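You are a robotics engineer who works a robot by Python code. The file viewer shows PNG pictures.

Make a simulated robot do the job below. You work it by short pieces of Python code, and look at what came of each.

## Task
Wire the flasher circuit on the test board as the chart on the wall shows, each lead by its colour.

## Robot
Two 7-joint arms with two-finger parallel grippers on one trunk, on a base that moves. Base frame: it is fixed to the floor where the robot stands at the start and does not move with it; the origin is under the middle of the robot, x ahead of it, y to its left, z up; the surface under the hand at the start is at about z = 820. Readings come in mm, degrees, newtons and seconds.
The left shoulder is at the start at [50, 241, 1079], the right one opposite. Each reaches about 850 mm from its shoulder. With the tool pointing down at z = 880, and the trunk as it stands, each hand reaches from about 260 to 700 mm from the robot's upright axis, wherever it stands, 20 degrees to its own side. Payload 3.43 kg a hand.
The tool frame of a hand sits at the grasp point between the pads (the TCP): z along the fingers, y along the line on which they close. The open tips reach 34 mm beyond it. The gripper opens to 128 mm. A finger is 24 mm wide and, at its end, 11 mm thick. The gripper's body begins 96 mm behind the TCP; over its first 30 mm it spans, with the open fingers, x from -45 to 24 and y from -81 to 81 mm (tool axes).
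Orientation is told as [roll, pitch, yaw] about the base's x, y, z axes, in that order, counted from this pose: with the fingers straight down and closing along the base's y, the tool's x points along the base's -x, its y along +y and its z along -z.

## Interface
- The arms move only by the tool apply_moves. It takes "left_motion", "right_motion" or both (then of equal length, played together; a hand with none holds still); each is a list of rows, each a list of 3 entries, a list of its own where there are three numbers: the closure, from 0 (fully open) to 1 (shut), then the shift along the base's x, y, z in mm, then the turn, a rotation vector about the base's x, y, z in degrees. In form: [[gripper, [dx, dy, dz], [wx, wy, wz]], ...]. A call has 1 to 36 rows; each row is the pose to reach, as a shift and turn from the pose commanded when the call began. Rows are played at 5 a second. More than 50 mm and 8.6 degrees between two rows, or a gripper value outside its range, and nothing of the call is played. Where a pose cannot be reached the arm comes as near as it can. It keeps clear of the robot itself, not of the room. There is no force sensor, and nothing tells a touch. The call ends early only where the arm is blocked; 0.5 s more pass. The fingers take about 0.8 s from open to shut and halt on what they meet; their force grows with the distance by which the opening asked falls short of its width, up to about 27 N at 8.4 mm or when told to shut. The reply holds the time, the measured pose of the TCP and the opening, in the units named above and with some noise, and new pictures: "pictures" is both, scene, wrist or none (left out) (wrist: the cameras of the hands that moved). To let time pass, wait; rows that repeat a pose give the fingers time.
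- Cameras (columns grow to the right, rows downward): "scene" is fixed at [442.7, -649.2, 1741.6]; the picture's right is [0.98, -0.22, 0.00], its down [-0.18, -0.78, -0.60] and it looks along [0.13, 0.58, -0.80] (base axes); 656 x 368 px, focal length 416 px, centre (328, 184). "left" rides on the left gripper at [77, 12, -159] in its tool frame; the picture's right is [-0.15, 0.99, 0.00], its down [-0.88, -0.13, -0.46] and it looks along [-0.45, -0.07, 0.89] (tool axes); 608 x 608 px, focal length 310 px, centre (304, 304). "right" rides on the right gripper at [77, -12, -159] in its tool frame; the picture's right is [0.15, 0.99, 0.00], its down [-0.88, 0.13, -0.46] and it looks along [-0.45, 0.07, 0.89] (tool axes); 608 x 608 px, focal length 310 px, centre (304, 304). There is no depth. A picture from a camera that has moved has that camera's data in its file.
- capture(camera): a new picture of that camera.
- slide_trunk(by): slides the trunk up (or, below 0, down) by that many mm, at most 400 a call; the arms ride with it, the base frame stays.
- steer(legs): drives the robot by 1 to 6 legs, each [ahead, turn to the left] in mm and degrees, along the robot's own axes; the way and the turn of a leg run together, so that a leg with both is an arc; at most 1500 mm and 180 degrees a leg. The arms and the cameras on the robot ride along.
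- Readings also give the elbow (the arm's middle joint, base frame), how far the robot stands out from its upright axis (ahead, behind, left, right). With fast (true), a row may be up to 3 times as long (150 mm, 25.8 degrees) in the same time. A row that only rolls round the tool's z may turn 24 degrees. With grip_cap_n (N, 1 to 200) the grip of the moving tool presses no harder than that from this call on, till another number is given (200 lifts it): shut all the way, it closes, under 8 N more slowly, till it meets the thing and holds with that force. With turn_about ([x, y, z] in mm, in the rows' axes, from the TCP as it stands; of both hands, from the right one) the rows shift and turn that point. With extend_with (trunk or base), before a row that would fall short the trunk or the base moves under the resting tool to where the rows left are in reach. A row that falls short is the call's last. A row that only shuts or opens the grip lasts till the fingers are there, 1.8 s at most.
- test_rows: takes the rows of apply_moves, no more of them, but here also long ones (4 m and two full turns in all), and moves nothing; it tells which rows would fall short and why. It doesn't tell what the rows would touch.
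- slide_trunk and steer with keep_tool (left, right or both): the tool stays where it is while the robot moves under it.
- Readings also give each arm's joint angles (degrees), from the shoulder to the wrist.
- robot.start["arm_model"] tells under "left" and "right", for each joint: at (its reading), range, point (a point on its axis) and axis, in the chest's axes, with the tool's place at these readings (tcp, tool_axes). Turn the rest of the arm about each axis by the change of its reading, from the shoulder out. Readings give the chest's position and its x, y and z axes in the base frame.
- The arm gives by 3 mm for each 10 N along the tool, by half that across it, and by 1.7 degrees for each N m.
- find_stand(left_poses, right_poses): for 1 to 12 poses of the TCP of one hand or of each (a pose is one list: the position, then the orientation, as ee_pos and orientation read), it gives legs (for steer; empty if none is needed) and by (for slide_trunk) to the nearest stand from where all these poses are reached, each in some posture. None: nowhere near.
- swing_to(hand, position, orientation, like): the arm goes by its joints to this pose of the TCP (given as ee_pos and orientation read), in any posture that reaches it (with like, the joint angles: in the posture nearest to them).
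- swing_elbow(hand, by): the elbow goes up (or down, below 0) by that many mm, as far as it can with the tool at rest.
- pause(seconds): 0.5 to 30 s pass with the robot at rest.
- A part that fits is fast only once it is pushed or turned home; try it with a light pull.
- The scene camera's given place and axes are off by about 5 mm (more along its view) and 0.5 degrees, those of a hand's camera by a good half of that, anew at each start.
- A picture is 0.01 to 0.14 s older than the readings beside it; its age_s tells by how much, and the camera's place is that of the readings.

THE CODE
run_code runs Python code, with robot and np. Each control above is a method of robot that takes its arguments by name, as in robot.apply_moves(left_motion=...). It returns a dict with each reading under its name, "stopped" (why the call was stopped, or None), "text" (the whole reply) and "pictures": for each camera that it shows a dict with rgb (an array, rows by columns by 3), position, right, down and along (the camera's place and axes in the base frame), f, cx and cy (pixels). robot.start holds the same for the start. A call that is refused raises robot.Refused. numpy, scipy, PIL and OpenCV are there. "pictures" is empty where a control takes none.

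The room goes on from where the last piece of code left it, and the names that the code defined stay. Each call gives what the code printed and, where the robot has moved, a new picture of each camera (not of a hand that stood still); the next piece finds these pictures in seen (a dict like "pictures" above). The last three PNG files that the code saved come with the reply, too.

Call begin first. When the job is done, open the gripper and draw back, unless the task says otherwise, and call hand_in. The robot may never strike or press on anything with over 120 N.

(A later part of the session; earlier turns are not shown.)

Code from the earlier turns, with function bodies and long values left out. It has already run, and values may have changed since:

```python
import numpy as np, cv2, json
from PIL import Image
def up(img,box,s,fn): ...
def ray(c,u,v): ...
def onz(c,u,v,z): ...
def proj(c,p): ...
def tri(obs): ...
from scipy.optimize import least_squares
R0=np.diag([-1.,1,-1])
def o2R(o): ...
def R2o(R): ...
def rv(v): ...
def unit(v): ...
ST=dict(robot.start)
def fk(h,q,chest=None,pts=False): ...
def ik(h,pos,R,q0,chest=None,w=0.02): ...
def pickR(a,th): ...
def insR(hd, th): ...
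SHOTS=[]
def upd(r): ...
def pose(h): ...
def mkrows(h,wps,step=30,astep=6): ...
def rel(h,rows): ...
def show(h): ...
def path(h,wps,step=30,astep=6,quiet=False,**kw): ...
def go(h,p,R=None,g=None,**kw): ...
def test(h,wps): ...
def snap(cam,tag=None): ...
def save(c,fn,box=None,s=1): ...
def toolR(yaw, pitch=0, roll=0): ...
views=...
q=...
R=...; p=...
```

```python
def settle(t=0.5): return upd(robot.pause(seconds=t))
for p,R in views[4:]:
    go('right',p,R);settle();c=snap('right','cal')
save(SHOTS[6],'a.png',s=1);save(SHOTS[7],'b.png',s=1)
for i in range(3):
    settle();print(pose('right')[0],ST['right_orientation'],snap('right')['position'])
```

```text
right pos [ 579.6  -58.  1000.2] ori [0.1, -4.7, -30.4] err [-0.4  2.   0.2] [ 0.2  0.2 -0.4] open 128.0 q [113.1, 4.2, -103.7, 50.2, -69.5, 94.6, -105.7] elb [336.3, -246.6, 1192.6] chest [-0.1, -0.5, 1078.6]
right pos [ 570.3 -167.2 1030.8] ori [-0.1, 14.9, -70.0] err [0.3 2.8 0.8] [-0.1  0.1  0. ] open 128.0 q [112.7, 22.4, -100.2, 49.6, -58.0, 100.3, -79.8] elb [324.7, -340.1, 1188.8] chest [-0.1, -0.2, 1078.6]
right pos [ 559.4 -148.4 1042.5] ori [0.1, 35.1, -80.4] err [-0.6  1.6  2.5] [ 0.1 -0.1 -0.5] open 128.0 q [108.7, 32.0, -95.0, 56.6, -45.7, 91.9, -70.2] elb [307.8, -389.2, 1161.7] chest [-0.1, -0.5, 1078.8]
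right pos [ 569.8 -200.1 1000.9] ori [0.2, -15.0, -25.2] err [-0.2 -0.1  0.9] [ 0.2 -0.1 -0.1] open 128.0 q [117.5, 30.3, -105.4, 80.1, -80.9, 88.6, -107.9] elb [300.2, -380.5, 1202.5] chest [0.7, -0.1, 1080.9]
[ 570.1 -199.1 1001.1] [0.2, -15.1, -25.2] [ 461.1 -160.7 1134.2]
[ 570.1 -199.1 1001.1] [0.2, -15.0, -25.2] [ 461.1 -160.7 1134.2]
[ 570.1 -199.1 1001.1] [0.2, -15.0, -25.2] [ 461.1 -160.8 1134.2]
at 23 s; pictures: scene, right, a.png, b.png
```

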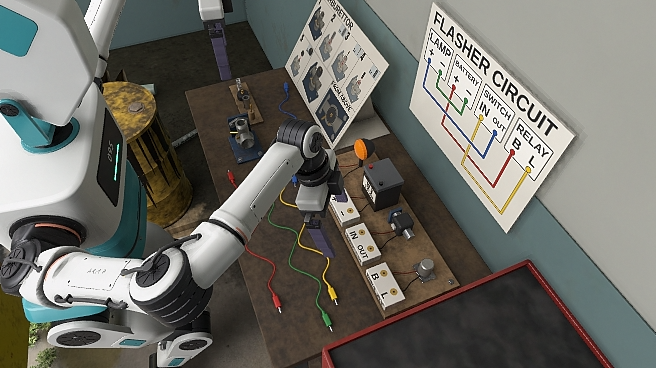

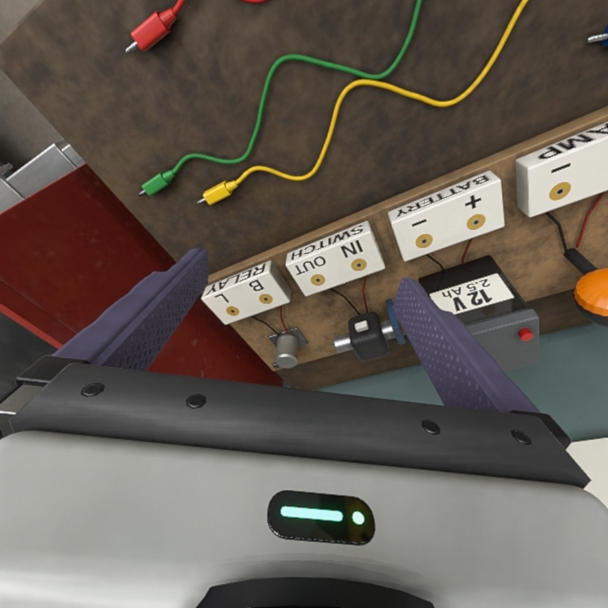

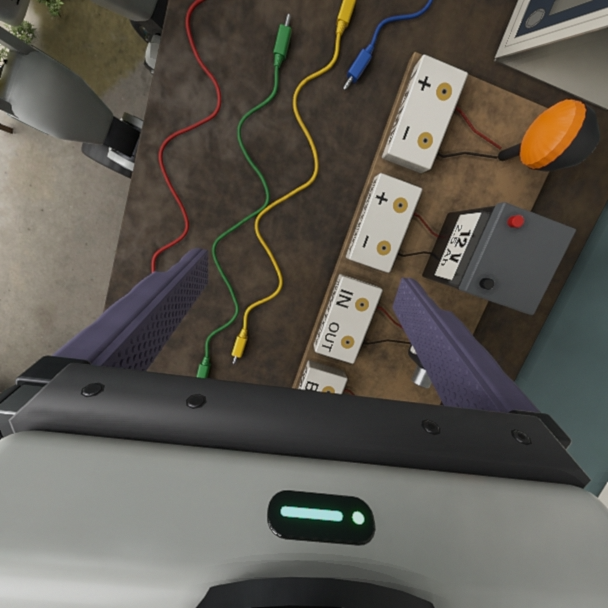

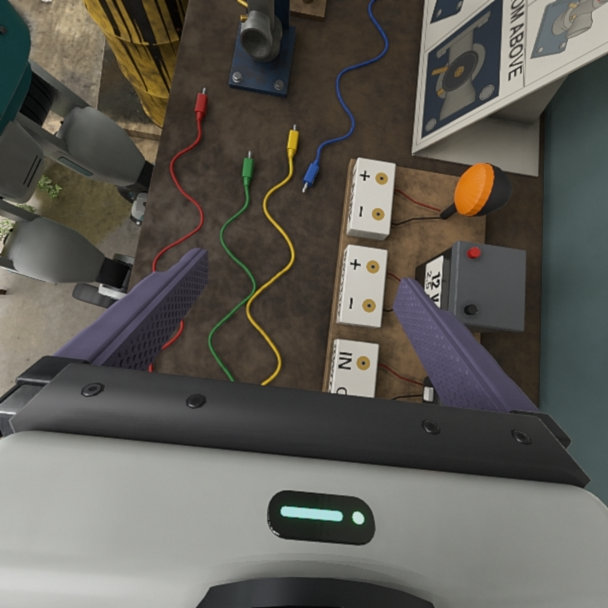

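```python
go('right',(420,-300,1120),toolR(0,0))
viewsL=[((540,60,1100),toolR(0,0)),((570,-10,1020),toolR(5,5)),((580,10,960),toolR(10,30)),((590,-70,960),toolR(-5,30)),((570,-30,1010),toolR(40,5)),((540,-30,1020),toolR(80,-20)),((530,-60,1020),toolR(95,-40)),((550,0,1020),toolR(20,10))]
test('left',viewsL)
q=ST['left_joint angles']
for p,R in viewsL:
    q,e=ik('left',np.array(p),R,q);print(p,q,round(e,1))
```

```text
right pos [ 419.5 -297.6 1121.2] ori [0.4, -0.2, 0.2] err [-0.5  2.4  1.2] [ 0.4 -0.2  0.2] open 128.0 q [139.0, 49.4, -107.5, 88.5, -58.6, 110.9, -140.0] elb [195.1, -464.6, 1239.5] chest [0.6, -0.2, 1080.5]
every row is in reach
(540, 60, 1100) [ 115.68    3.32  -85.12   43.81  -75.84  112.48 -135.56] 0.1
(570, -10, 1020) [ 109.12   -5.52  -89.56   40.74  -80.32  100.3  -127.88] 0.1
(580, 10, 960) [ 108.      8.28  -98.82   80.67 -101.23   82.74  -96.76] 0.0
(590, -70, 960) [ 106.67   -1.33  -97.96   69.23  -99.12   75.93 -112.  ] 0.0
(570, -30, 1010) [108.06 -14.16 -89.85  28.54 -82.76 102.64 -96.98] 0.1
(540, -30, 1020) [104.51   6.33 -83.12  53.78 -67.72  92.17 -48.39] 0.0
(530, -60, 1020) [ 97.26  19.53 -78.66  76.38 -68.24  69.15 -27.99] 0.0
(550, 0, 1020) [ 111.34    0.86  -91.67   57.52  -80.99   97.98 -103.51] 0.0
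at 25 s; pictures: scene, right
```

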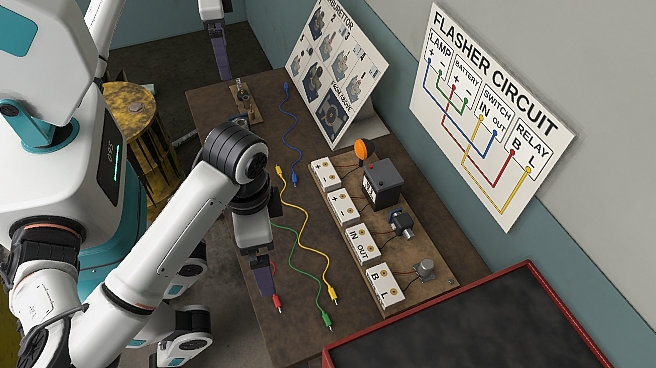

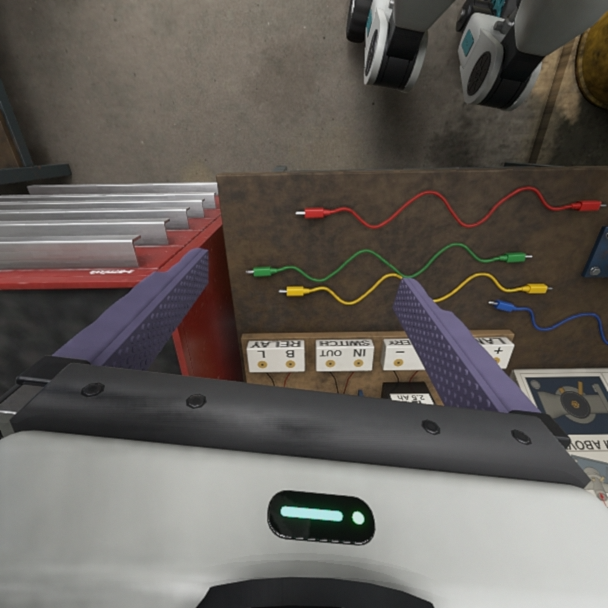

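```python
n0=len(SHOTS)
for p,R in viewsL:
    go('left',p,R);settle(1);c=snap('left','cal')
save(SHOTS[n0+2],'a.png',s=2);save(SHOTS[n0+6],'b.png',s=1)
```

```text
left pos [ 540.5   60.1 1101.9] ori [0.0, 0.3, 0.0] err [0.5 0.1 1.9] [0.  0.3 0. ] open 128.4 q [123.3, 2.0, -104.8, 42.2, -57.6, 106.1, -139.6] elb [310.2, 235.6, 1247.8] chest [-0.2, 1.0, 1078.5]
left pos [ 569.6  -10.7 1019.8] ori [0.1, -4.7, 5.2] err [-0.4 -0.7 -0.2] [0.1 0.3 0.2] open 128.4 q [115.6, -7.1, -107.1, 39.5, -62.3, 94.5, -130.4] elb [329.1, 183.5, 1205.4] chest [-0.2, 1.0, 1078.5]
left pos [579.5   9.1 960.9] ori [-0.3, -29.8, 10.0] err [-0.5 -0.9  0.9] [-0.3  0.2 -0.1] open 128.4 q [123.9, 2.8, -120.5, 80.5, -81.0, 65.6, -96.9] elb [313.7, 239.1, 1244.4] chest [0.3, 0.4, 1075.9]
left pos [591.2 -69.3 960.5] ori [-0.2, -29.5, -4.9] err [1.2 0.7 0.5] [-0.1  0.5  0. ] open 128.4 q [118.3, -5.0, -115.2, 68.2, -80.4, 64.0, -113.0] elb [324.5, 195.5, 1214.8] chest [0.3, 0.6, 1075.9]
left pos [ 571.2  -29.4 1011.7] ori [0.0, -4.4, 39.9] err [1.2 0.6 1.7] [-0.4  0.5 -0.1] open 128.4 q [113.4, -16.3, -110.3, 25.1, -60.9, 98.7, -100.6] elb [324.6, 136.9, 1186.9] chest [0.3, 0.2, 1075.9]
left pos [ 541.1  -29.4 1021.9] ori [0.1, 20.1, 80.2] err [1.1 0.6 1.9] [-0.1  0.1  0.2] open 128.4 q [115.0, 5.4, -105.0, 53.2, -46.6, 83.6, -54.1] elb [332.5, 249.5, 1205.6] chest [1.7, -0.1, 1078.3]
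left pos [ 529.5  -59.6 1018.8] ori [0.4, 40.3, 95.3] err [-0.5  0.4 -1.2] [-0.3  0.3  0. ] open 128.4 q [113.0, 19.2, -103.4, 75.9, -44.1, 56.7, -37.8] elb [326.0, 325.4, 1189.3] chest [0.2, 0.3, 1078.9]
left pos [ 551.9    0.2 1020.3] ori [-0.2, -10.1, 20.0] err [1.9 0.2 0.3] [-0.2 -0.2 -0. ] open 128.4 q [119.7, -0.8, -107.6, 56.8, -65.3, 89.7, -106.4] elb [321.1, 216.9, 1227.7] chest [0.1, 0.4, 1079.3]
at 47 s; pictures: scene, left, a.png, b.png
```

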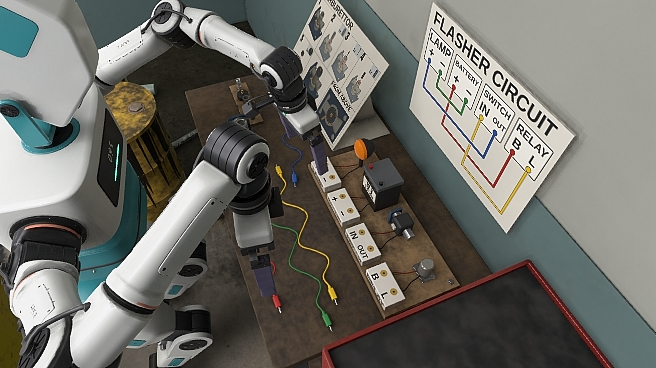

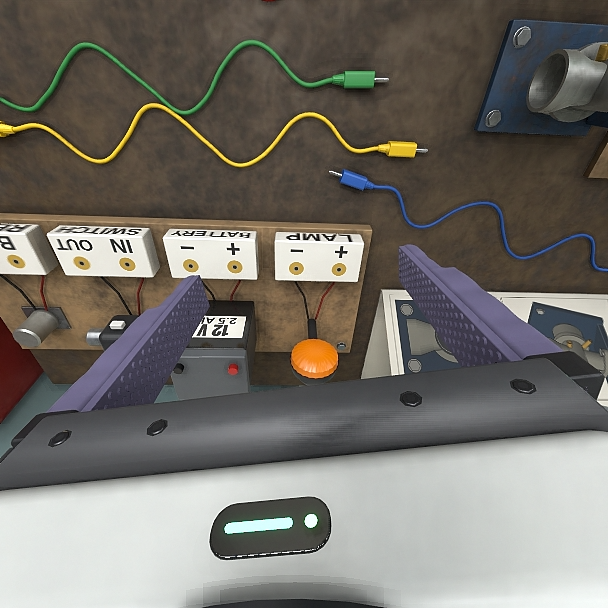

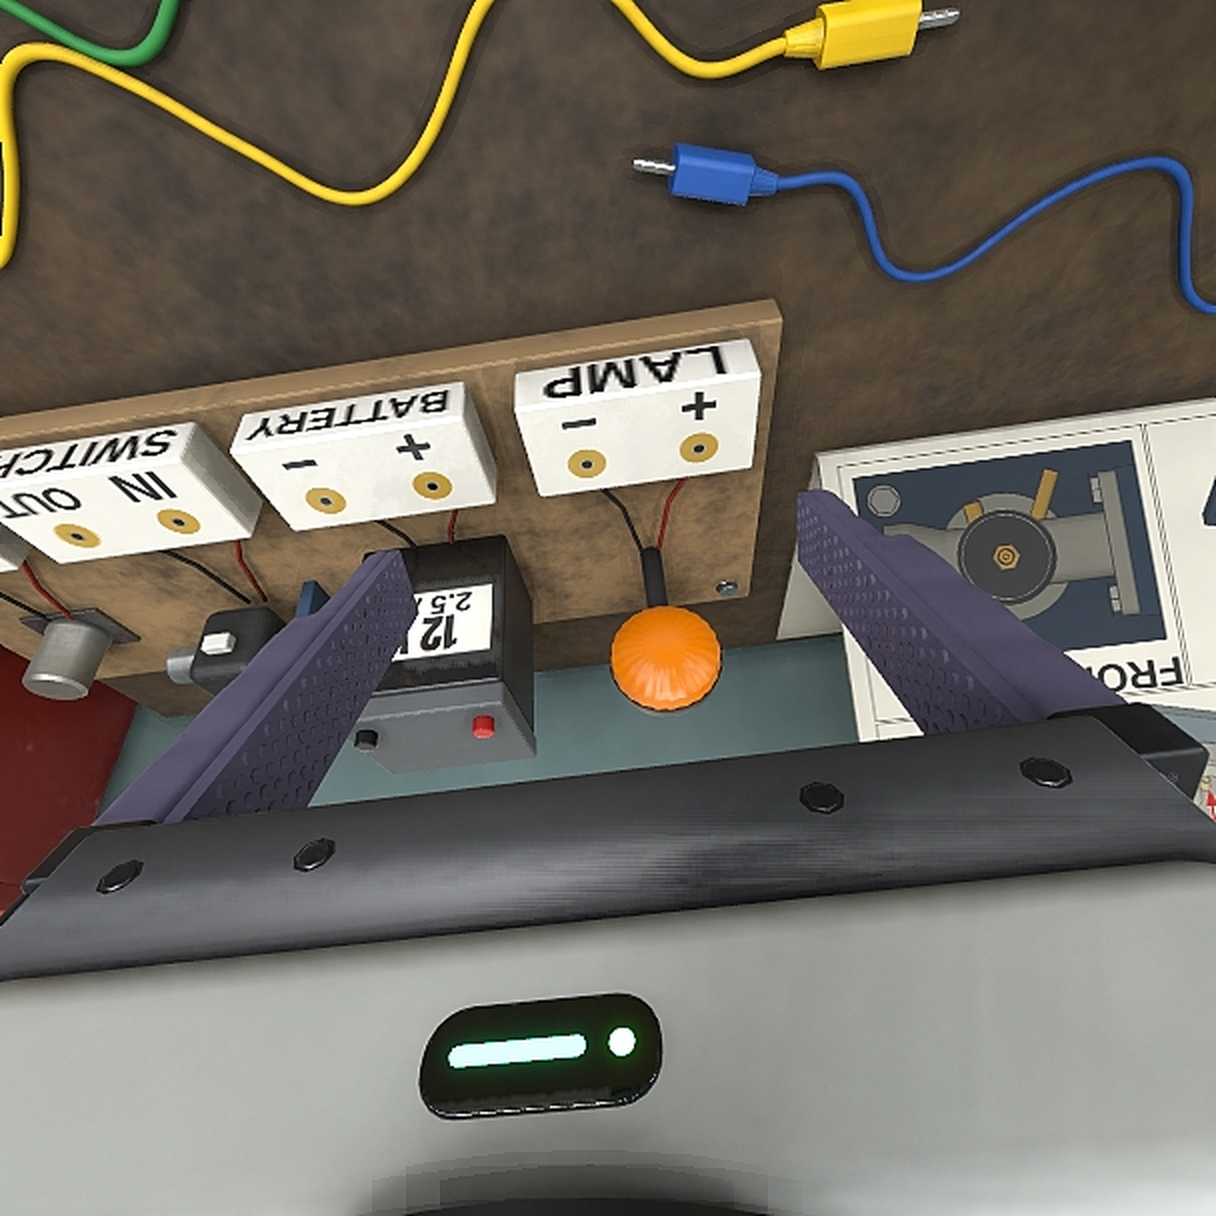

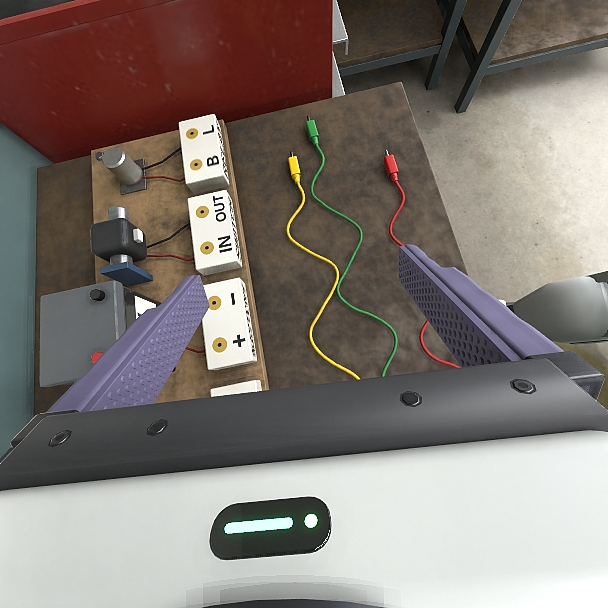

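```python
from scipy import ndimage as ndi
SN=['lamp+','lamp-','bat+','bat-','in','out','B','L']
e_row=unit([0.17,-0.985,0])
SK={n:np.array([613.7,56.2,865.5])+e_row*d for n,d in zip(SN,[0,47.5,115,162.5,230,277.5,345,392.5])}
def ring(c,p,dbg=False):
    u,v=proj(c,p);d=(np.array(p)-c['position'])@c['along']
    if d<50: return None
    r=int(c['f']*14/d)+5
    x0,y0=int(u)-r,int(v)-r
    H,W=c['rgb'].shape[:2]
    if x0<0 or y0<0 or x0+2*r+1>W or y0+2*r+1>H: return None
    a=c['rgb'][y0:y0+2*r+1,x0:x0+2*r+1].astype(float)
    m=(a[...,0]-a[...,2]>55)&(a[...,0]>120)&(a[...,1]>0.65*a[...,0])
    lab,n=ndi.label(m)
    if n==0: return None
    best=None
    for i in range(1,n+1):
        mm=ndi.binary_fill_holes(lab==i)
        cy,cx=ndi.center_of_mass(mm)
        dd=np.hypot(cx-r,cy-r)
        if mm.sum()>20 and (best is None or dd<best[0]): best=(dd,mm)
    if best is None or best[0]>r*0.6: return None
    mm=best[1]
    outer=ndi.binary_dilation(mm,iterations=3)&~ndi.binary_dilation(mm,iterations=2)
    B=a[...,2]
    if np.percentile(B[outer],3)<0.72*np.median(B[outer]) or np.median(B[outer])<130: return None
    bg=np.median(B[outer]);fg=np.median(B[mm&m])
    w=np.clip((bg-B)/(bg-fg),0,1)*ndi.binary_dilation(mm,iterations=2)
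    w[ndi.binary_erosion(mm,iterations=1)]=1
    cy,cx=ndi.center_of_mass(w)
    return x0+cx+.5,y0+cy+.5,w.sum()
OBS=[]
for c in SHOTS:
    if c['tag']!='cal' and c['id']!=0: continue
    s=''
    for n in SN:
        o=ring(c,SK[n])
        if o: OBS.append((c['id'],n,o[0],o[1]));s+=' %s(%.1f,%.1f)'%(n,*(np.array(o[:2])-proj(c,SK[n])))
    print(c['id'],c['cam'],s)
def corr(c,x):
    A=np.c_[c['right'],c['down'],c['along']]
    U,_,Vt=np.linalg.svd(A);A=U@Vt
    A2=A@rv(x[3:6])
    d=dict(c);d['position']=np.array(c['position'])+A@x[:3];d['right'],d['down'],d['along']=A2.T
    if len(x)>6: d['f']=c['f']*(1+x[6]/100)
    return d
def ba(nx=6):
    def f(x):
        X={'left':x[:nx],'right':x[nx:2*nx]};K=x[2*nx:].reshape(8,3);res=[]
        cc={i:corr(SHOTS[i],X[SHOTS[i]['cam']]) for i in set(o[0] for o in OBS)}
        for i,n,u,v in OBS: res+=list(proj(cc[i],K[SN.index(n)])-[u,v])
        return np.r_[res,x[:2*nx]*0.03]
    r=least_squares(f,np.r_[np.zeros(2*nx),np.array([SK[n] for n in SN]).ravel()],loss='soft_l1',f_scale=0.3)
    sd=np.sqrt(np.diag(np.linalg.inv(r.jac.T@r.jac)))*np.std(r.fun)
    print('rms',np.std(r.fun[:2*len(OBS)]),'max',np.abs(r.fun).max());print(r.x[:nx],sd[:nx]);print(r.x[nx:2*nx],sd[nx:2*nx]);print(r.x[2*nx:].reshape(8,3))
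    return r
rb=ba(6);rb7=ba(7)
```

```text
0 right  lamp+(0.0,0.5) bat+(1.0,0.1) bat-(1.2,-0.1) in(1.8,-0.4) out(2.2,-0.6)
1 right  lamp+(-2.4,1.2) lamp-(-1.8,0.8) bat-(0.0,-0.0) in(1.2,-0.5) out(1.8,-0.8)
2 right  lamp+(-2.9,-0.4) lamp-(-2.2,-0.6) bat+(-1.1,-0.9) bat-(-0.4,-1.1) in(0.8,-1.3) out(1.6,-1.5) B(2.9,-1.7)
3 right  lamp+(-2.2,-1.7) lamp-(-1.4,-1.9) bat+(0.0,-1.9) bat-(0.9,-2.1) in(2.3,-2.0) out(3.2,-2.2) B(4.8,-2.2) L(5.7,-2.3)
4 right  lamp+(0.7,-0.9) lamp-(1.8,-1.2) bat+(3.4,-1.4) bat-(4.7,-1.4) in(6.2,-1.8) out(7.3,-1.9)
5 right  lamp+(1.0,0.6) lamp-(1.4,-0.1) bat+(2.1,-1.0) bat-(2.4,-1.5) in(2.9,-2.2) out(3.1,-2.7) B(3.4,-3.2)
6 right  lamp+(-0.2,3.5) lamp-(-0.2,2.5) bat+(-0.0,1.1) bat-(-0.1,0.3) in(0.0,-1.0) out(0.1,-1.7)
7 right  lamp+(1.2,3.0) lamp-(1.0,2.7) bat+(0.5,1.9) bat-(0.2,1.4) in(-0.3,0.4)
8 right  lamp-(-0.9,1.0) bat+(0.1,0.1) bat-(0.6,-0.3) in(1.3,-1.1) out(1.6,-1.3) B(2.2,-1.9) L(2.3,-2.2)
12 left  lamp+(0.1,1.0) lamp-(-0.1,1.0) bat+(-0.4,0.9) B(-2.1,0.9) L(-2.6,1.0)
13 left  lamp+(-0.4,-1.2) lamp-(-0.4,-1.3) bat+(-0.4,-1.5) bat-(-0.6,-1.5) out(-1.4,-1.6) B(-2.0,-1.6) L(-2.6,-1.6)
14 left  lamp+(-0.9,-2.3) lamp-(-1.0,-2.3) bat+(-1.2,-2.4) bat-(-1.7,-2.5) in(-2.6,-2.5) out(-3.5,-2.5)
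15 left  lamp+(-0.9,-4.3) lamp-(-1.2,-4.1) bat+(-1.5,-3.7) bat-(-2.1,-3.4) in(-2.9,-3.1) out(-3.5,-2.7) B(-4.5,-2.3) L(-5.2,-2.0)
16 left  lamp+(-0.7,0.7) lamp-(-0.4,0.4) bat+(0.2,0.2) bat-(0.4,-0.0) in(0.9,-0.5) out(1.0,-0.8)
17 left  lamp+(-2.0,4.3) lamp-(-1.8,4.2) bat+(-1.4,4.1) bat-(-1.2,4.1) in(-0.6,4.3) out(-0.3,4.3) B(0.2,4.6) L(0.7,4.8)
18 left  bat+(-1.8,5.8) in(-1.3,5.2) out(-1.1,5.0) B(-0.9,4.9) L(-0.8,4.8)
19 left  lamp+(0.5,-0.1) lamp-(0.5,-0.3) bat+(0.6,-0.6) bat-(0.4,-0.8) in(0.3,-1.1) out(0.0,-1.3)
rms 0.527040109657635 max 1.511543508492906
[ 1.94 -0.05  3.8   0.43  0.12  0.11] [0.78 0.84 0.65 0.13 0.12 0.11]
[ 1.72 -3.19 -1.94 -0.22 -0.37 -0.14] [0.73 0.91 0.44 0.14 0.11 0.08]
[[ 615.15   59.2   858.4 ]
 [ 622.93   11.87  858.69]
 [ 633.83  -55.05  859.08]
 [ 641.68 -102.24  859.13]
 [ 652.71 -169.11  859.37]
 [ 660.25 -216.14  859.71]
 [ 671.09 -282.81  860.31]
 [ 679.05 -330.08  860.28]]
rms 0.5209460822440056 max 1.3947319277637007
[ 2.75 -0.21  0.86  0.42 -0.05  0.1   1.24] [0.9  0.78 2.01 0.12 0.16 0.11 0.79]
[ 1.54 -3.52 -2.18 -0.26 -0.34 -0.13  0.15] [0.73 0.92 1.93 0.14 0.11 0.07 0.67]
[[ 615.07   58.95  858.47]
 [ 622.89   11.76  858.67]
 [ 633.83  -55.1   858.98]
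 [ 641.69 -102.24  858.98]
 [ 652.7  -169.08  859.23]
 [ 660.25 -216.09  859.53]
 [ 671.23 -282.77  859.97]
 [ 679.21 -330.06  859.94]]
at 47 s; pictures: none, as the robot has not moved
```

```python
def proj(c,p):
    q=np.array(p,float)-c['position']; w=q@c['along']
    x,y=(q@c['right'])/w,(q@c['down'])/w
    s=1+c.get('k1',0)*(x*x+y*y)
    return np.stack([c['cx']+c['f']*x*s,c['cy']+c['f']*y*s],-1)
def ray(c,u,v):
    xd,yd=(u-c['cx'])/c['f'],(v-c['cy'])/c['f'];x,y=xd,yd
    for _ in range(8):
        s=1+c.get('k1',0)*(x*x+y*y);x,y=xd/s,yd/s
    return np.array(c['position'],float),unit(c['along']+c['right']*x+c['down']*y)
def corr(c,x):
    A=np.c_[c['right'],c['down'],c['along']]
    U,_,Vt=np.linalg.svd(A);A=U@Vt
    A2=A@rv(x[3:6])
    d=dict(c);d['position']=np.array(c['position'])+A@x[:3];d['right'],d['down'],d['along']=A2.T
    if len(x)>6: d['k1']=x[6]/100
    if len(x)>7: d['f']=c['f']*(1+x[7]/100)
    return d
rb7=ba(7)
res=rb7.fun[:2*len(OBS)].reshape(-1,2)
for i in sorted(set(o[0] for o in OBS)):
    m=[k for k,o in enumerate(OBS) if o[0]==i];print(i,res[m].mean(0),res[m].std(0))
```

```text
rms 0.526961823652244 max 1.5082943703374951
[ 1.76 -0.26  3.99  0.39  0.15  0.12 -0.16] [0.86 0.93 0.7  0.15 0.13 0.11 0.29]
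[ 1.88 -3.31 -1.69 -0.24 -0.4  -0.13 -0.21] [0.76 0.9  0.64 0.14 0.12 0.08 0.39]
[[ 615.1    59.15  858.45]
 [ 622.91   11.84  858.69]
 [ 633.86  -55.06  859.02]
 [ 641.71 -102.25  859.04]
 [ 652.7  -169.11  859.31]
 [ 660.21 -216.15  859.67]
 [ 671.05 -282.82  860.29]
 [ 679.09 -330.25  860.16]]
0 [ 0.17 -0.05] [0.05 0.16]
1 [ 0.89 -0.03] [0.1  0.08]
2 [-0.08  0.05] [0.12 0.04]
3 [0.64 0.08] [0.37 0.09]
4 [ 0.   -0.08] [0.22 0.22]
5 [-0.03  0.17] [0.06 0.1 ]
6 [-0.17  0.32] [0.33 0.11]
7 [-0.72 -0.24] [0.1  0.13]
8 [-0.43 -0.56] [0.13 0.09]
12 [ 0.16 -0.32] [0.16 0.16]
13 [-0.02  1.27] [0.05 0.1 ]
14 [ 0.24 -0.78] [0.08 0.14]
15 [ 0.51 -0.07] [0.35 0.13]
16 [-1.1   0.73] [0.31 0.17]
17 [-0.05 -0.23] [0.09 0.08]
18 [ 0.17 -0.07] [0.19 0.07]
19 [-1.16  0.48] [0.08 0.11]
at 47 s; pictures: none, as the robot has not moved
```

```python
ids=sorted(set(o[0] for o in OBS))
def sockets(s):
    e=np.array([np.sin(np.radians(s[3])),-np.cos(np.radians(s[3])),0])
    return np.array([s[:3]+e*(s[4]*(i%2)+s[5]*(i//2)) for i in range(8)])
def pert(c,d):
    p=c['pose'][c['cam']][0]-c['pose'][c['cam']][1][:,2]*180
    Rr=rv(d[3:]);e=dict(c);e['position']=Rr@(c['position']-p)+p+d[:3]
    for k in('right','down','along'): e[k]=Rr@c[k]
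    return e
def f(x):
    X={'left':x[:6],'right':x[6:12]};K=sockets(x[12:18]);D=x[18:].reshape(-1,6);res=[]
    cc={i:pert(corr(SHOTS[i],X[SHOTS[i]['cam']]),D[k]) for k,i in enumerate(ids)}
    for i,n,u,v in OBS: res+=list((proj(cc[i],K[SN.index(n)])-[u,v])/0.07)
    return np.r_[res,x[:12]/np.tile([2.5,2.5,2.5,.3,.3,.3],2),(D/[.5,.5,.5,.12,.12,.12]).ravel()]
r=least_squares(f,np.r_[np.zeros(12),615,59,859,9.3,48,115.6,np.zeros(6*len(ids))])
sd=np.sqrt(np.diag(np.linalg.inv(r.jac.T@r.jac)))
print(np.std(r.fun[:2*len(OBS)])*.07);print(r.x[:18],'\n',sd[:18]);print(r.x[18:].reshape(-1,6))
CAL={'left':r.x[:6],'right':r.x[6:12]};SK=dict(zip(SN,sockets(r.x[12:18])));HD=r.x[15]
CC={i:pert(corr(SHOTS[i],CAL[SHOTS[i]['cam']]),r.x[18:].reshape(-1,6)[k]) for k,i in enumerate(ids)}
print(SK)
def crop(c,p,r=40,s=8,marks=None,lines=None):
    u,v=(proj(c,p) if len(p)==3 else p);x0,y0=int(u)-r,int(v)-r
    im=Image.fromarray(c['rgb']).crop((x0,y0,x0+2*r,y0+2*r)).resize((2*r*s,2*r*s),Image.BICUBIC)
    a=np.array(im)
    for l in (lines or []):
        q=(proj(c,np.array(l))-[x0,y0])*s-.5
        cv2.polylines(a,[np.round(q*8).astype(np.int32)],False,(255,0,255),1,cv2.LINE_AA,3)
    for m in (marks or []):
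        q=((proj(c,m) if len(m)==3 else np.array(m))-[x0,y0])*s-.5
        cv2.drawMarker(a,(int(round(q[0])),int(round(q[1]))),(0,255,255),cv2.MARKER_CROSS,9,1)
    cv2.putText(a,'%s %d,%d x%d'%(c.get('id'),x0,y0,s),(3,14),0,0.5,(255,255,255),1)
    return a
def sheet(ims,fn,nc=3):
    while len(ims)%nc: ims.append(np.zeros_like(ims[0]))
    Image.fromarray(np.vstack([np.hstack(ims[i:i+nc]) for i in range(0,len(ims),nc)])).save(fn)
sheet([crop(CC[14],(359,88),50,5),crop(CC[14],(436,48),50,5),crop(CC[3],(112,45),50,5),crop(CC[2],(288,124),50,5),crop(CC[2],(228,60),50,5),crop(CC[4],(550,112),50,5)],'a.png')
```

```text
0.030698005810696996
[  1.22  -0.56   3.36   0.3    0.25   0.1    0.75  -2.84  -2.71  -0.16
  -0.23  -0.09 614.91  59.53 858.81   9.47  47.97 115.95] 
 [0.5  0.4  0.74 0.08 0.08 0.09 0.48 0.48 0.75 0.08 0.08 0.09 0.46 0.44
 0.59 0.1  0.09 0.22]
[[ 0.07 -0.09 -0.11  0.01 -0.01 -0.05]
 [-0.06  0.54  0.03  0.04 -0.01  0.07]
 [-0.01 -0.66  0.33 -0.02 -0.    0.02]
 [-0.3   0.41  0.2   0.07  0.04 -0.02]
 [-0.18  0.09  0.15  0.02  0.02  0.11]
 [ 0.24  0.1  -0.5  -0.01 -0.05  0.04]
 [-0.22 -0.46  0.85 -0.02  0.03 -0.07]
 [-0.25  0.39 -0.43 -0.04  0.09  0.06]
 [ 0.01 -0.04 -0.54 -0.05  0.06 -0.04]
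 [ 0.04 -0.29 -0.6   0.08  0.06 -0.03]
 [ 0.33 -0.16  0.5   0.07 -0.13 -0.02]
 [-0.34  0.41 -0.08  0.07  0.09  0.  ]
 [ 0.54  0.38 -0.86  0.08 -0.03 -0.02]
 [-0.01 -0.14  1.09 -0.07 -0.08  0.1 ]
 [-0.09 -0.08 -0.01 -0.06  0.02  0.07]
 [ 0.18 -0.22 -0.26 -0.   -0.02 -0.03]
 [ 0.04 -0.18  0.24 -0.1  -0.05 -0.02]]
{'lamp+': array([614.91,  59.53, 858.81]), 'lamp-': array([622.8 ,  12.22, 858.81]), 'bat+': array([633.98, -54.83, 858.81]), 'bat-': array([ 641.87, -102.15,  858.81]), 'in': array([ 653.06, -169.2 ,  858.81]), 'out': array([ 660.95, -216.52,  858.81]), 'B': array([ 672.13, -283.57,  858.81]), 'L': array([ 680.02, -330.89,  858.81])}
at 47 s; pictures: a.png
```

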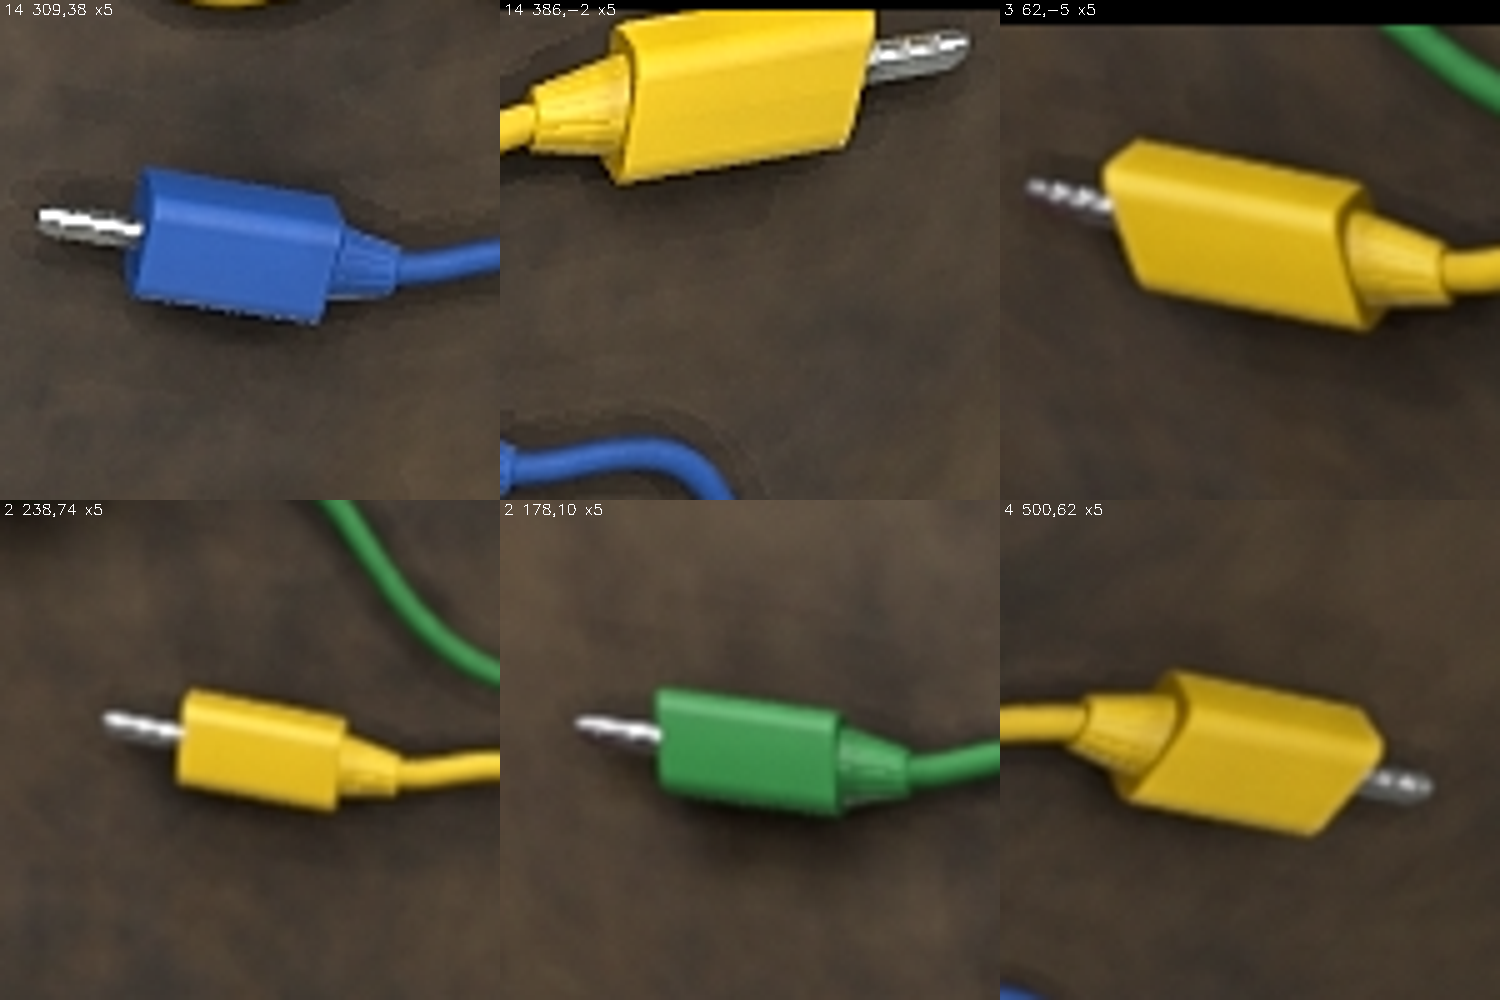

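```python
from scipy.spatial import ConvexHull
def cal(c):
    if c['id'] in CC: return CC[c['id']]
    return corr(c,CAL[c['cam']])
def chroma(img,col):
    a=img.astype(float);r,g,b=a[...,0],a[...,1],a[...,2]
    return {'y':np.minimum(r,g*1.15)-b-15,'g':g-np.maximum(r,b)+6,'r':r-np.maximum(g,b)-12,'b':b-r*1.0-8}[col]
THR={'y':38,'g':16,'r':28,'b':26}
def contour(c,col,uv,r):
    H,W=c['rgb'].shape[:2]
    x0,y0,x1,y1=max(0,int(uv[0]-r)),max(0,int(uv[1]-r)),min(W,int(uv[0]+r)),min(H,int(uv[1]+r))
    if x1-x0<8 or y1-y0<8: return np.zeros((0,2))
    ch=ndi.gaussian_filter(chroma(c['rgb'][y0:y1,x0:x1],col),0.5)
    mx=ndi.maximum_filter(ch,5);mn=ndi.minimum_filter(ch,5)
    F=ch-np.maximum(0.5*(mx+np.maximum(mn,-20)),THR[col]*0.6)
    edge=(mx>THR[col])&(mn<THR[col]*0.6)
    pts=[]
    for dy,dx in((0,1),(1,0)):
        A=F[:F.shape[0]-dy,:F.shape[1]-dx];B=F[dy:,dx:]
        m=(A*B<0)&edge[:F.shape[0]-dy,:F.shape[1]-dx]&edge[dy:,dx:]
        yy,xx=np.nonzero(m);t=A[m]/(A[m]-B[m])
        pts.append(np.c_[x0+xx+.5+t*dx,y0+yy+.5+t*dy])
    return np.vstack(pts)
# plug frame: origin = centre of the body's front face; columns: a (pin direction), w, n
DIM=np.array([28.,16,14,3,11,6,3.5])  # L,W,H,corner r,cone length,cone r0,cone r1
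def plugpts(D=None):
    L,W,H,r,cl,r0,r1=DIM if D is None else D
    sec=[]
    for k,(sx,sy) in enumerate([(1,1),(-1,1),(-1,-1),(1,-1)]):
        for t in np.linspace(0,90,4)+90*k:
            sec.append((sx*(W/2-r)+r*np.cos(np.radians(t)),sy*(H/2-r)+r*np.sin(np.radians(t))))
    sec=np.array(sec);t=np.linspace(0,2*np.pi,16,endpoint=False);ci=np.c_[np.cos(t),np.sin(t)]
    o=np.ones((16,1))
    return np.vstack([np.c_[0*o,sec],np.c_[-L*o,sec]]),np.vstack([np.c_[-L*o,ci*r0],np.c_[-(L+cl)*o,ci*r1]])
PINL=14.
def pinpts(rad=2.2,ext=0):
    t=np.linspace(0,2*np.pi,12,endpoint=False);ci=np.c_[np.cos(t),np.sin(t)]*rad;o=np.ones((12,1))
    return np.vstack([np.c_[0*o,ci],np.c_[(PINL+ext)*o,ci]])
def sdist(P2,pts):
    E=ConvexHull(P2).equations
    return (pts@E[:,:2].T+E[:,2]).max(1)
def sil(c,p,R,pts,D=None):
    b,cn=plugpts(D)
    return np.minimum(sdist(proj(c,p+b@R.T),pts),sdist(proj(c,p+cn@R.T),pts))
def pick_pts(c,col,p,R,tol,D=None,occ=None):
    ctr=p-R[:,0]*18;d=(ctr-c['position'])@c['along']
    if d<40: return np.zeros((0,2))
    pts=contour(c,col,proj(c,ctr),c['f']*34/d+12)
    if len(pts)==0: return pts
    m=np.abs(sil(c,p,R,pts,D))<tol
    m&=sdist(proj(c,p+pinpts(2.4)@R.T),pts)>1.5
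    Dd=DIM if D is None else D
    cab=pinpts(4.2);cab[:,0]=-(Dd[0]+Dd[4]-1)-cab[:,0]*1.5
    m&=sdist(proj(c,p+cab@R.T),pts)>1
    if occ is not None: m&=~occ[np.clip(pts[:,1].astype(int),0,607),np.clip(pts[:,0].astype(int),0,607)]
    return pts[m]
def flatR(yaw,pitch=0,roll=0): return rv([0,0,yaw])@rv([0,pitch,0])@rv([roll,0,0])
def outline(p,R,D=None):
    b,cn=plugpts(D);b=p+b@R.T;cn=p+cn@R.T
    cl=lambda x:np.vstack([x,x[:1]])
    return [cl(b[:16]),cl(b[16:]),cl(cn[16:]),[p,p+R[:,0]*PINL]]+[[b[i],b[i+16]] for i in (0,3,4,7,8,11,12,15)]
# first guesses from shot 0 / 12
c0=CC[0];PL={}
for n,(tip,base) in dict(rR=((201,77.5),(243,76.5)),rL=((589.5,64),(547,66)),gR=((151,163.5),(188,162)),gL=((499.5,141),(461,143)),yR=((194,190.5),(231,190.5)),yL=((527,186.5),(491,187)),bR=((451,206),(485,215))).items():
    t=onz(c0,*tip,827);b=onz(c0,*base,827);a=unit(t-b)
    PL[n]=np.r_[t-a*14,np.degrees(np.arctan2(a[1],a[0])),0,0];print(n,PL[n],np.linalg.norm(t-b))
names=list(PL)
for it,tol in enumerate((5,3,2,1.5)):
    data=[]
    for k,n in enumerate(names):
        for i,c in CC.items():
            pts=pick_pts(c,n[0],PL[n][:3],flatR(*PL[n][3:]),tol)
            if len(pts)>45: data.append((k,c,pts[::2]))
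    def f(x):
        D=x[:7];Q=x[7:].reshape(-1,6)
        return np.concatenate([sil(c,Q[k,:3],flatR(*Q[k,3:]),pts,D) for k,c,pts in data]+[Q[:,4:].ravel()*0.3])
    r=least_squares(f,np.r_[DIM,np.array([PL[n] for n in names]).ravel()],loss='soft_l1',f_scale=0.4,max_nfev=8)
    DIM=r.x[:7]
    for k,n in enumerate(names): PL[n]=r.x[7+6*k:13+6*k]
    print(len(data),np.std(r.fun),DIM)
for n in names: print(n,PL[n],sum(names[k]==n for k,_,_ in data))
sheet([crop(CC[i],PL[n][:3]-flatR(PL[n][3])[:,0]*12,50,5,lines=outline(PL[n][:3],flatR(*PL[n][3:]))) for i,n in [(14,'bR'),(14,'yL'),(3,'yR'),(2,'yR'),(2,'gR'),(4,'yL')]],'a.png')
```

```text
rR [ 425.7  -295.4   827.    -80.52    0.      0.  ] 48.460392946074556
rL [353.95 111.98 827.   100.57   0.     0.  ] 47.40022457717356
gR [ 526.14 -359.31  827.    -79.51    0.      0.  ] 47.864673738354696
gL [441.95  44.47 827.   101.06   0.     0.  ] 47.413425742734916
yR [ 551.79 -305.02  827.    -81.6     0.      0.  ] 49.29352311774316
yL [486.65 103.16 827.    99.15   0.     0.  ] 47.38297615958255
bR [524.25  40.55 827.   -95.24   0.     0.  ] 50.76748410696233
68 0.46342168594556754 [25.35 11.94 13.15  3.33 10.65  4.4   2.61]
67 0.3565444465852179 [25.15 11.76 12.65  2.7  14.45  4.58  2.06]
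68 0.3610482694790187 [25.17 11.8  12.48  2.66 23.91  4.69  0.15]
70 0.4400332518672942 [25.17 11.8  12.48  2.66 23.91  4.69  0.15]
rR [ 425.46 -296.2   823.48  -80.29    2.31   -1.74] 7
rL [352.74 113.94 823.85 100.95   0.71   9.72] 4
gR [ 526.79 -360.52  826.51  -78.32   -0.18   -0.19] 9
gL [441.34  44.96 827.19 102.2   -1.55   0.52] 10
yR [ 552.57 -305.28  825.14  -80.38    1.33   -1.21] 14
yL [486.65 104.65 824.85  98.85   1.05   2.6 ] 12
bR [524.65  41.01 825.55 -96.01  -0.09  -0.31] 14
at 47 s; pictures: a.png
```

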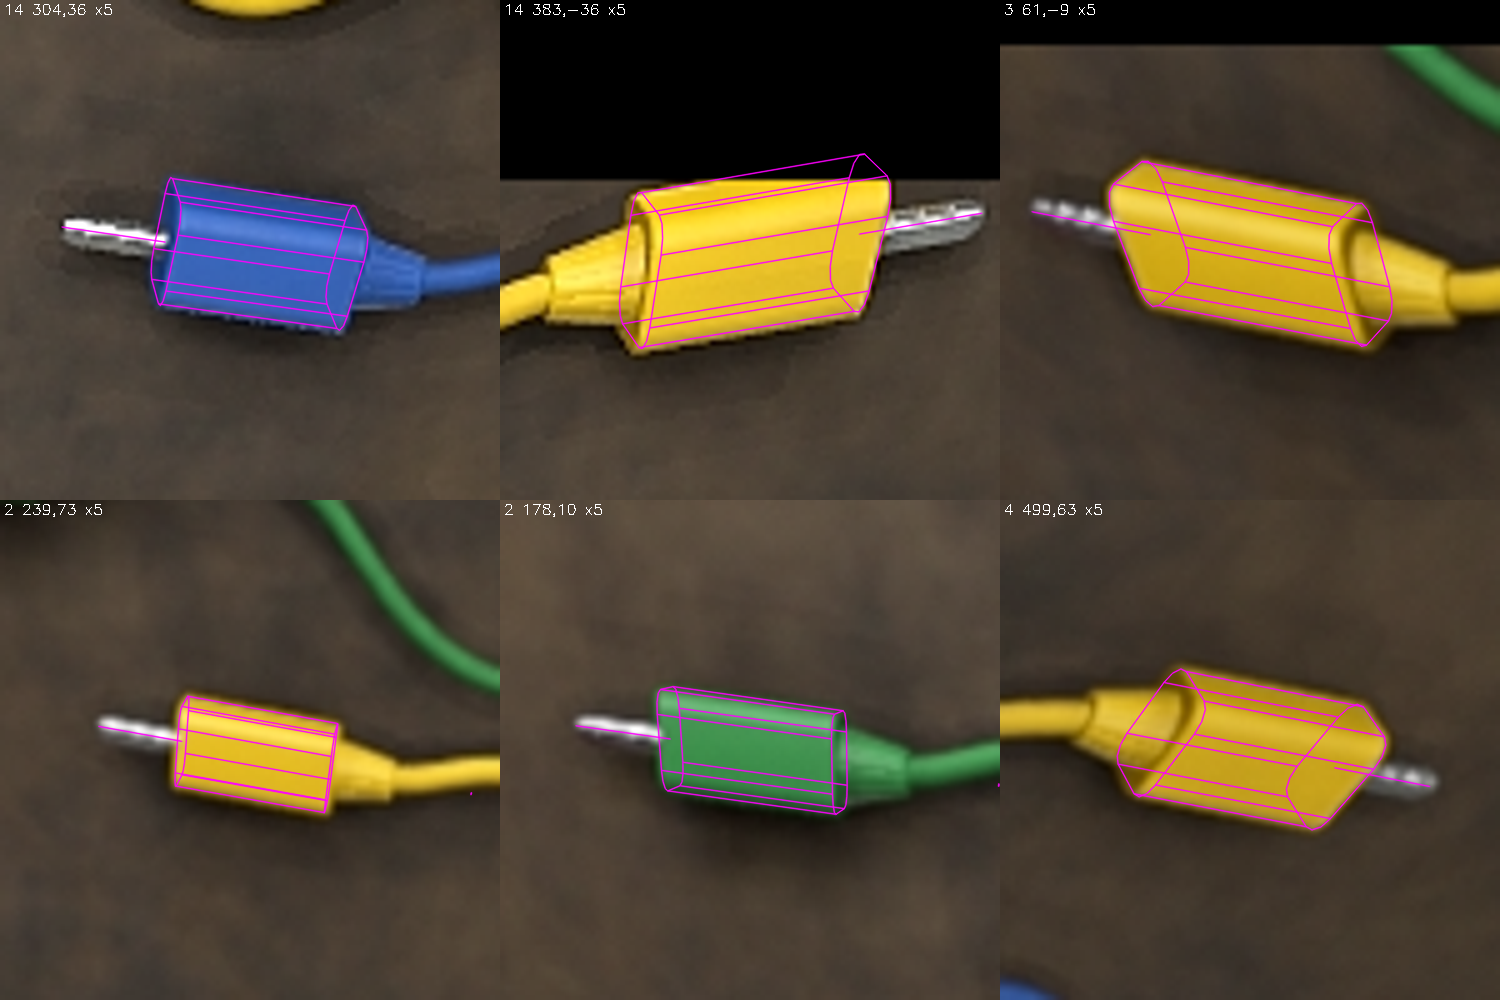

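```python
DIM=np.array([25.8,12.6,12.8,2.7,10,5.0,3.1])
ZT=818.9
print(R2o(insR(9.5,45)),R2o(toolR(9.5,45)))
wl=[((500,90,1030),toolR(60,-25)),((500,90,1010),toolR(100,-55))]
wr=[((480,-180,1080),toolR(9.5,25),0.9),((540,-70,1040),insR(9.5,45),0.9)]
test('left',wl);path('left',wl)
test('right',wr);path('right',wr)
settle(1)
cl=snap('left');cr=snap('right')
def tp(h,pts,c=None):
    p,R=pose(h) if c is None else c['pose'][h]
    return p+np.array(pts,float)@R.T
def fingerlines(h,c=None,op=None):
    o=(ST[h+'_opening'] if op is None else op)/2;L=[]
    for s in(1,-1):
        for y in(o,o+11): L.append(tp(h,[(12,s*y,-40),(12,s*y,34),(-12,s*y,34),(-12,s*y,-40)],c))
    return L
sheet([crop(cal(cl),pose('right')[0],90,4),crop(cal(cl),pose('right')[0],90,4,lines=fingerlines('right')),crop(cal(cr),pose('right')[0],90,4),crop(cal(cr),pose('right')[0],90,4,lines=fingerlines('right'))],'a.png',2)
```

```text
[  0.  -45.    9.5] [  0.  -45.    9.5]
every row is in reach
left pos [ 501.3   89.8 1010.9] ori [0.2, 55.1, 100.4] err [ 1.3 -0.2  0.9] [-0.1  0.1  0.2] open 128.4 q [109.5, 53.4, -104.0, 99.7, -38.6, 47.7, -50.9] elb [240.9, 477.6, 1139.8] chest [-1.3, 0.1, 1079.1]
every row is in reach
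right pos [ 540.9  -67.5 1040.5] ori [0.2, -44.9, 9.3] err [0.9 2.5 0.5] [ 0.1  0.1 -0.1] open 13.0 q [128.4, 28.9, -109.6, 110.6, -102.8, 64.4, -102.0] elb [274.5, -374.9, 1249.7] chest [-0.6, 0.3, 1080.3]
at 55 s; pictures: scene, right, left, a.png
```

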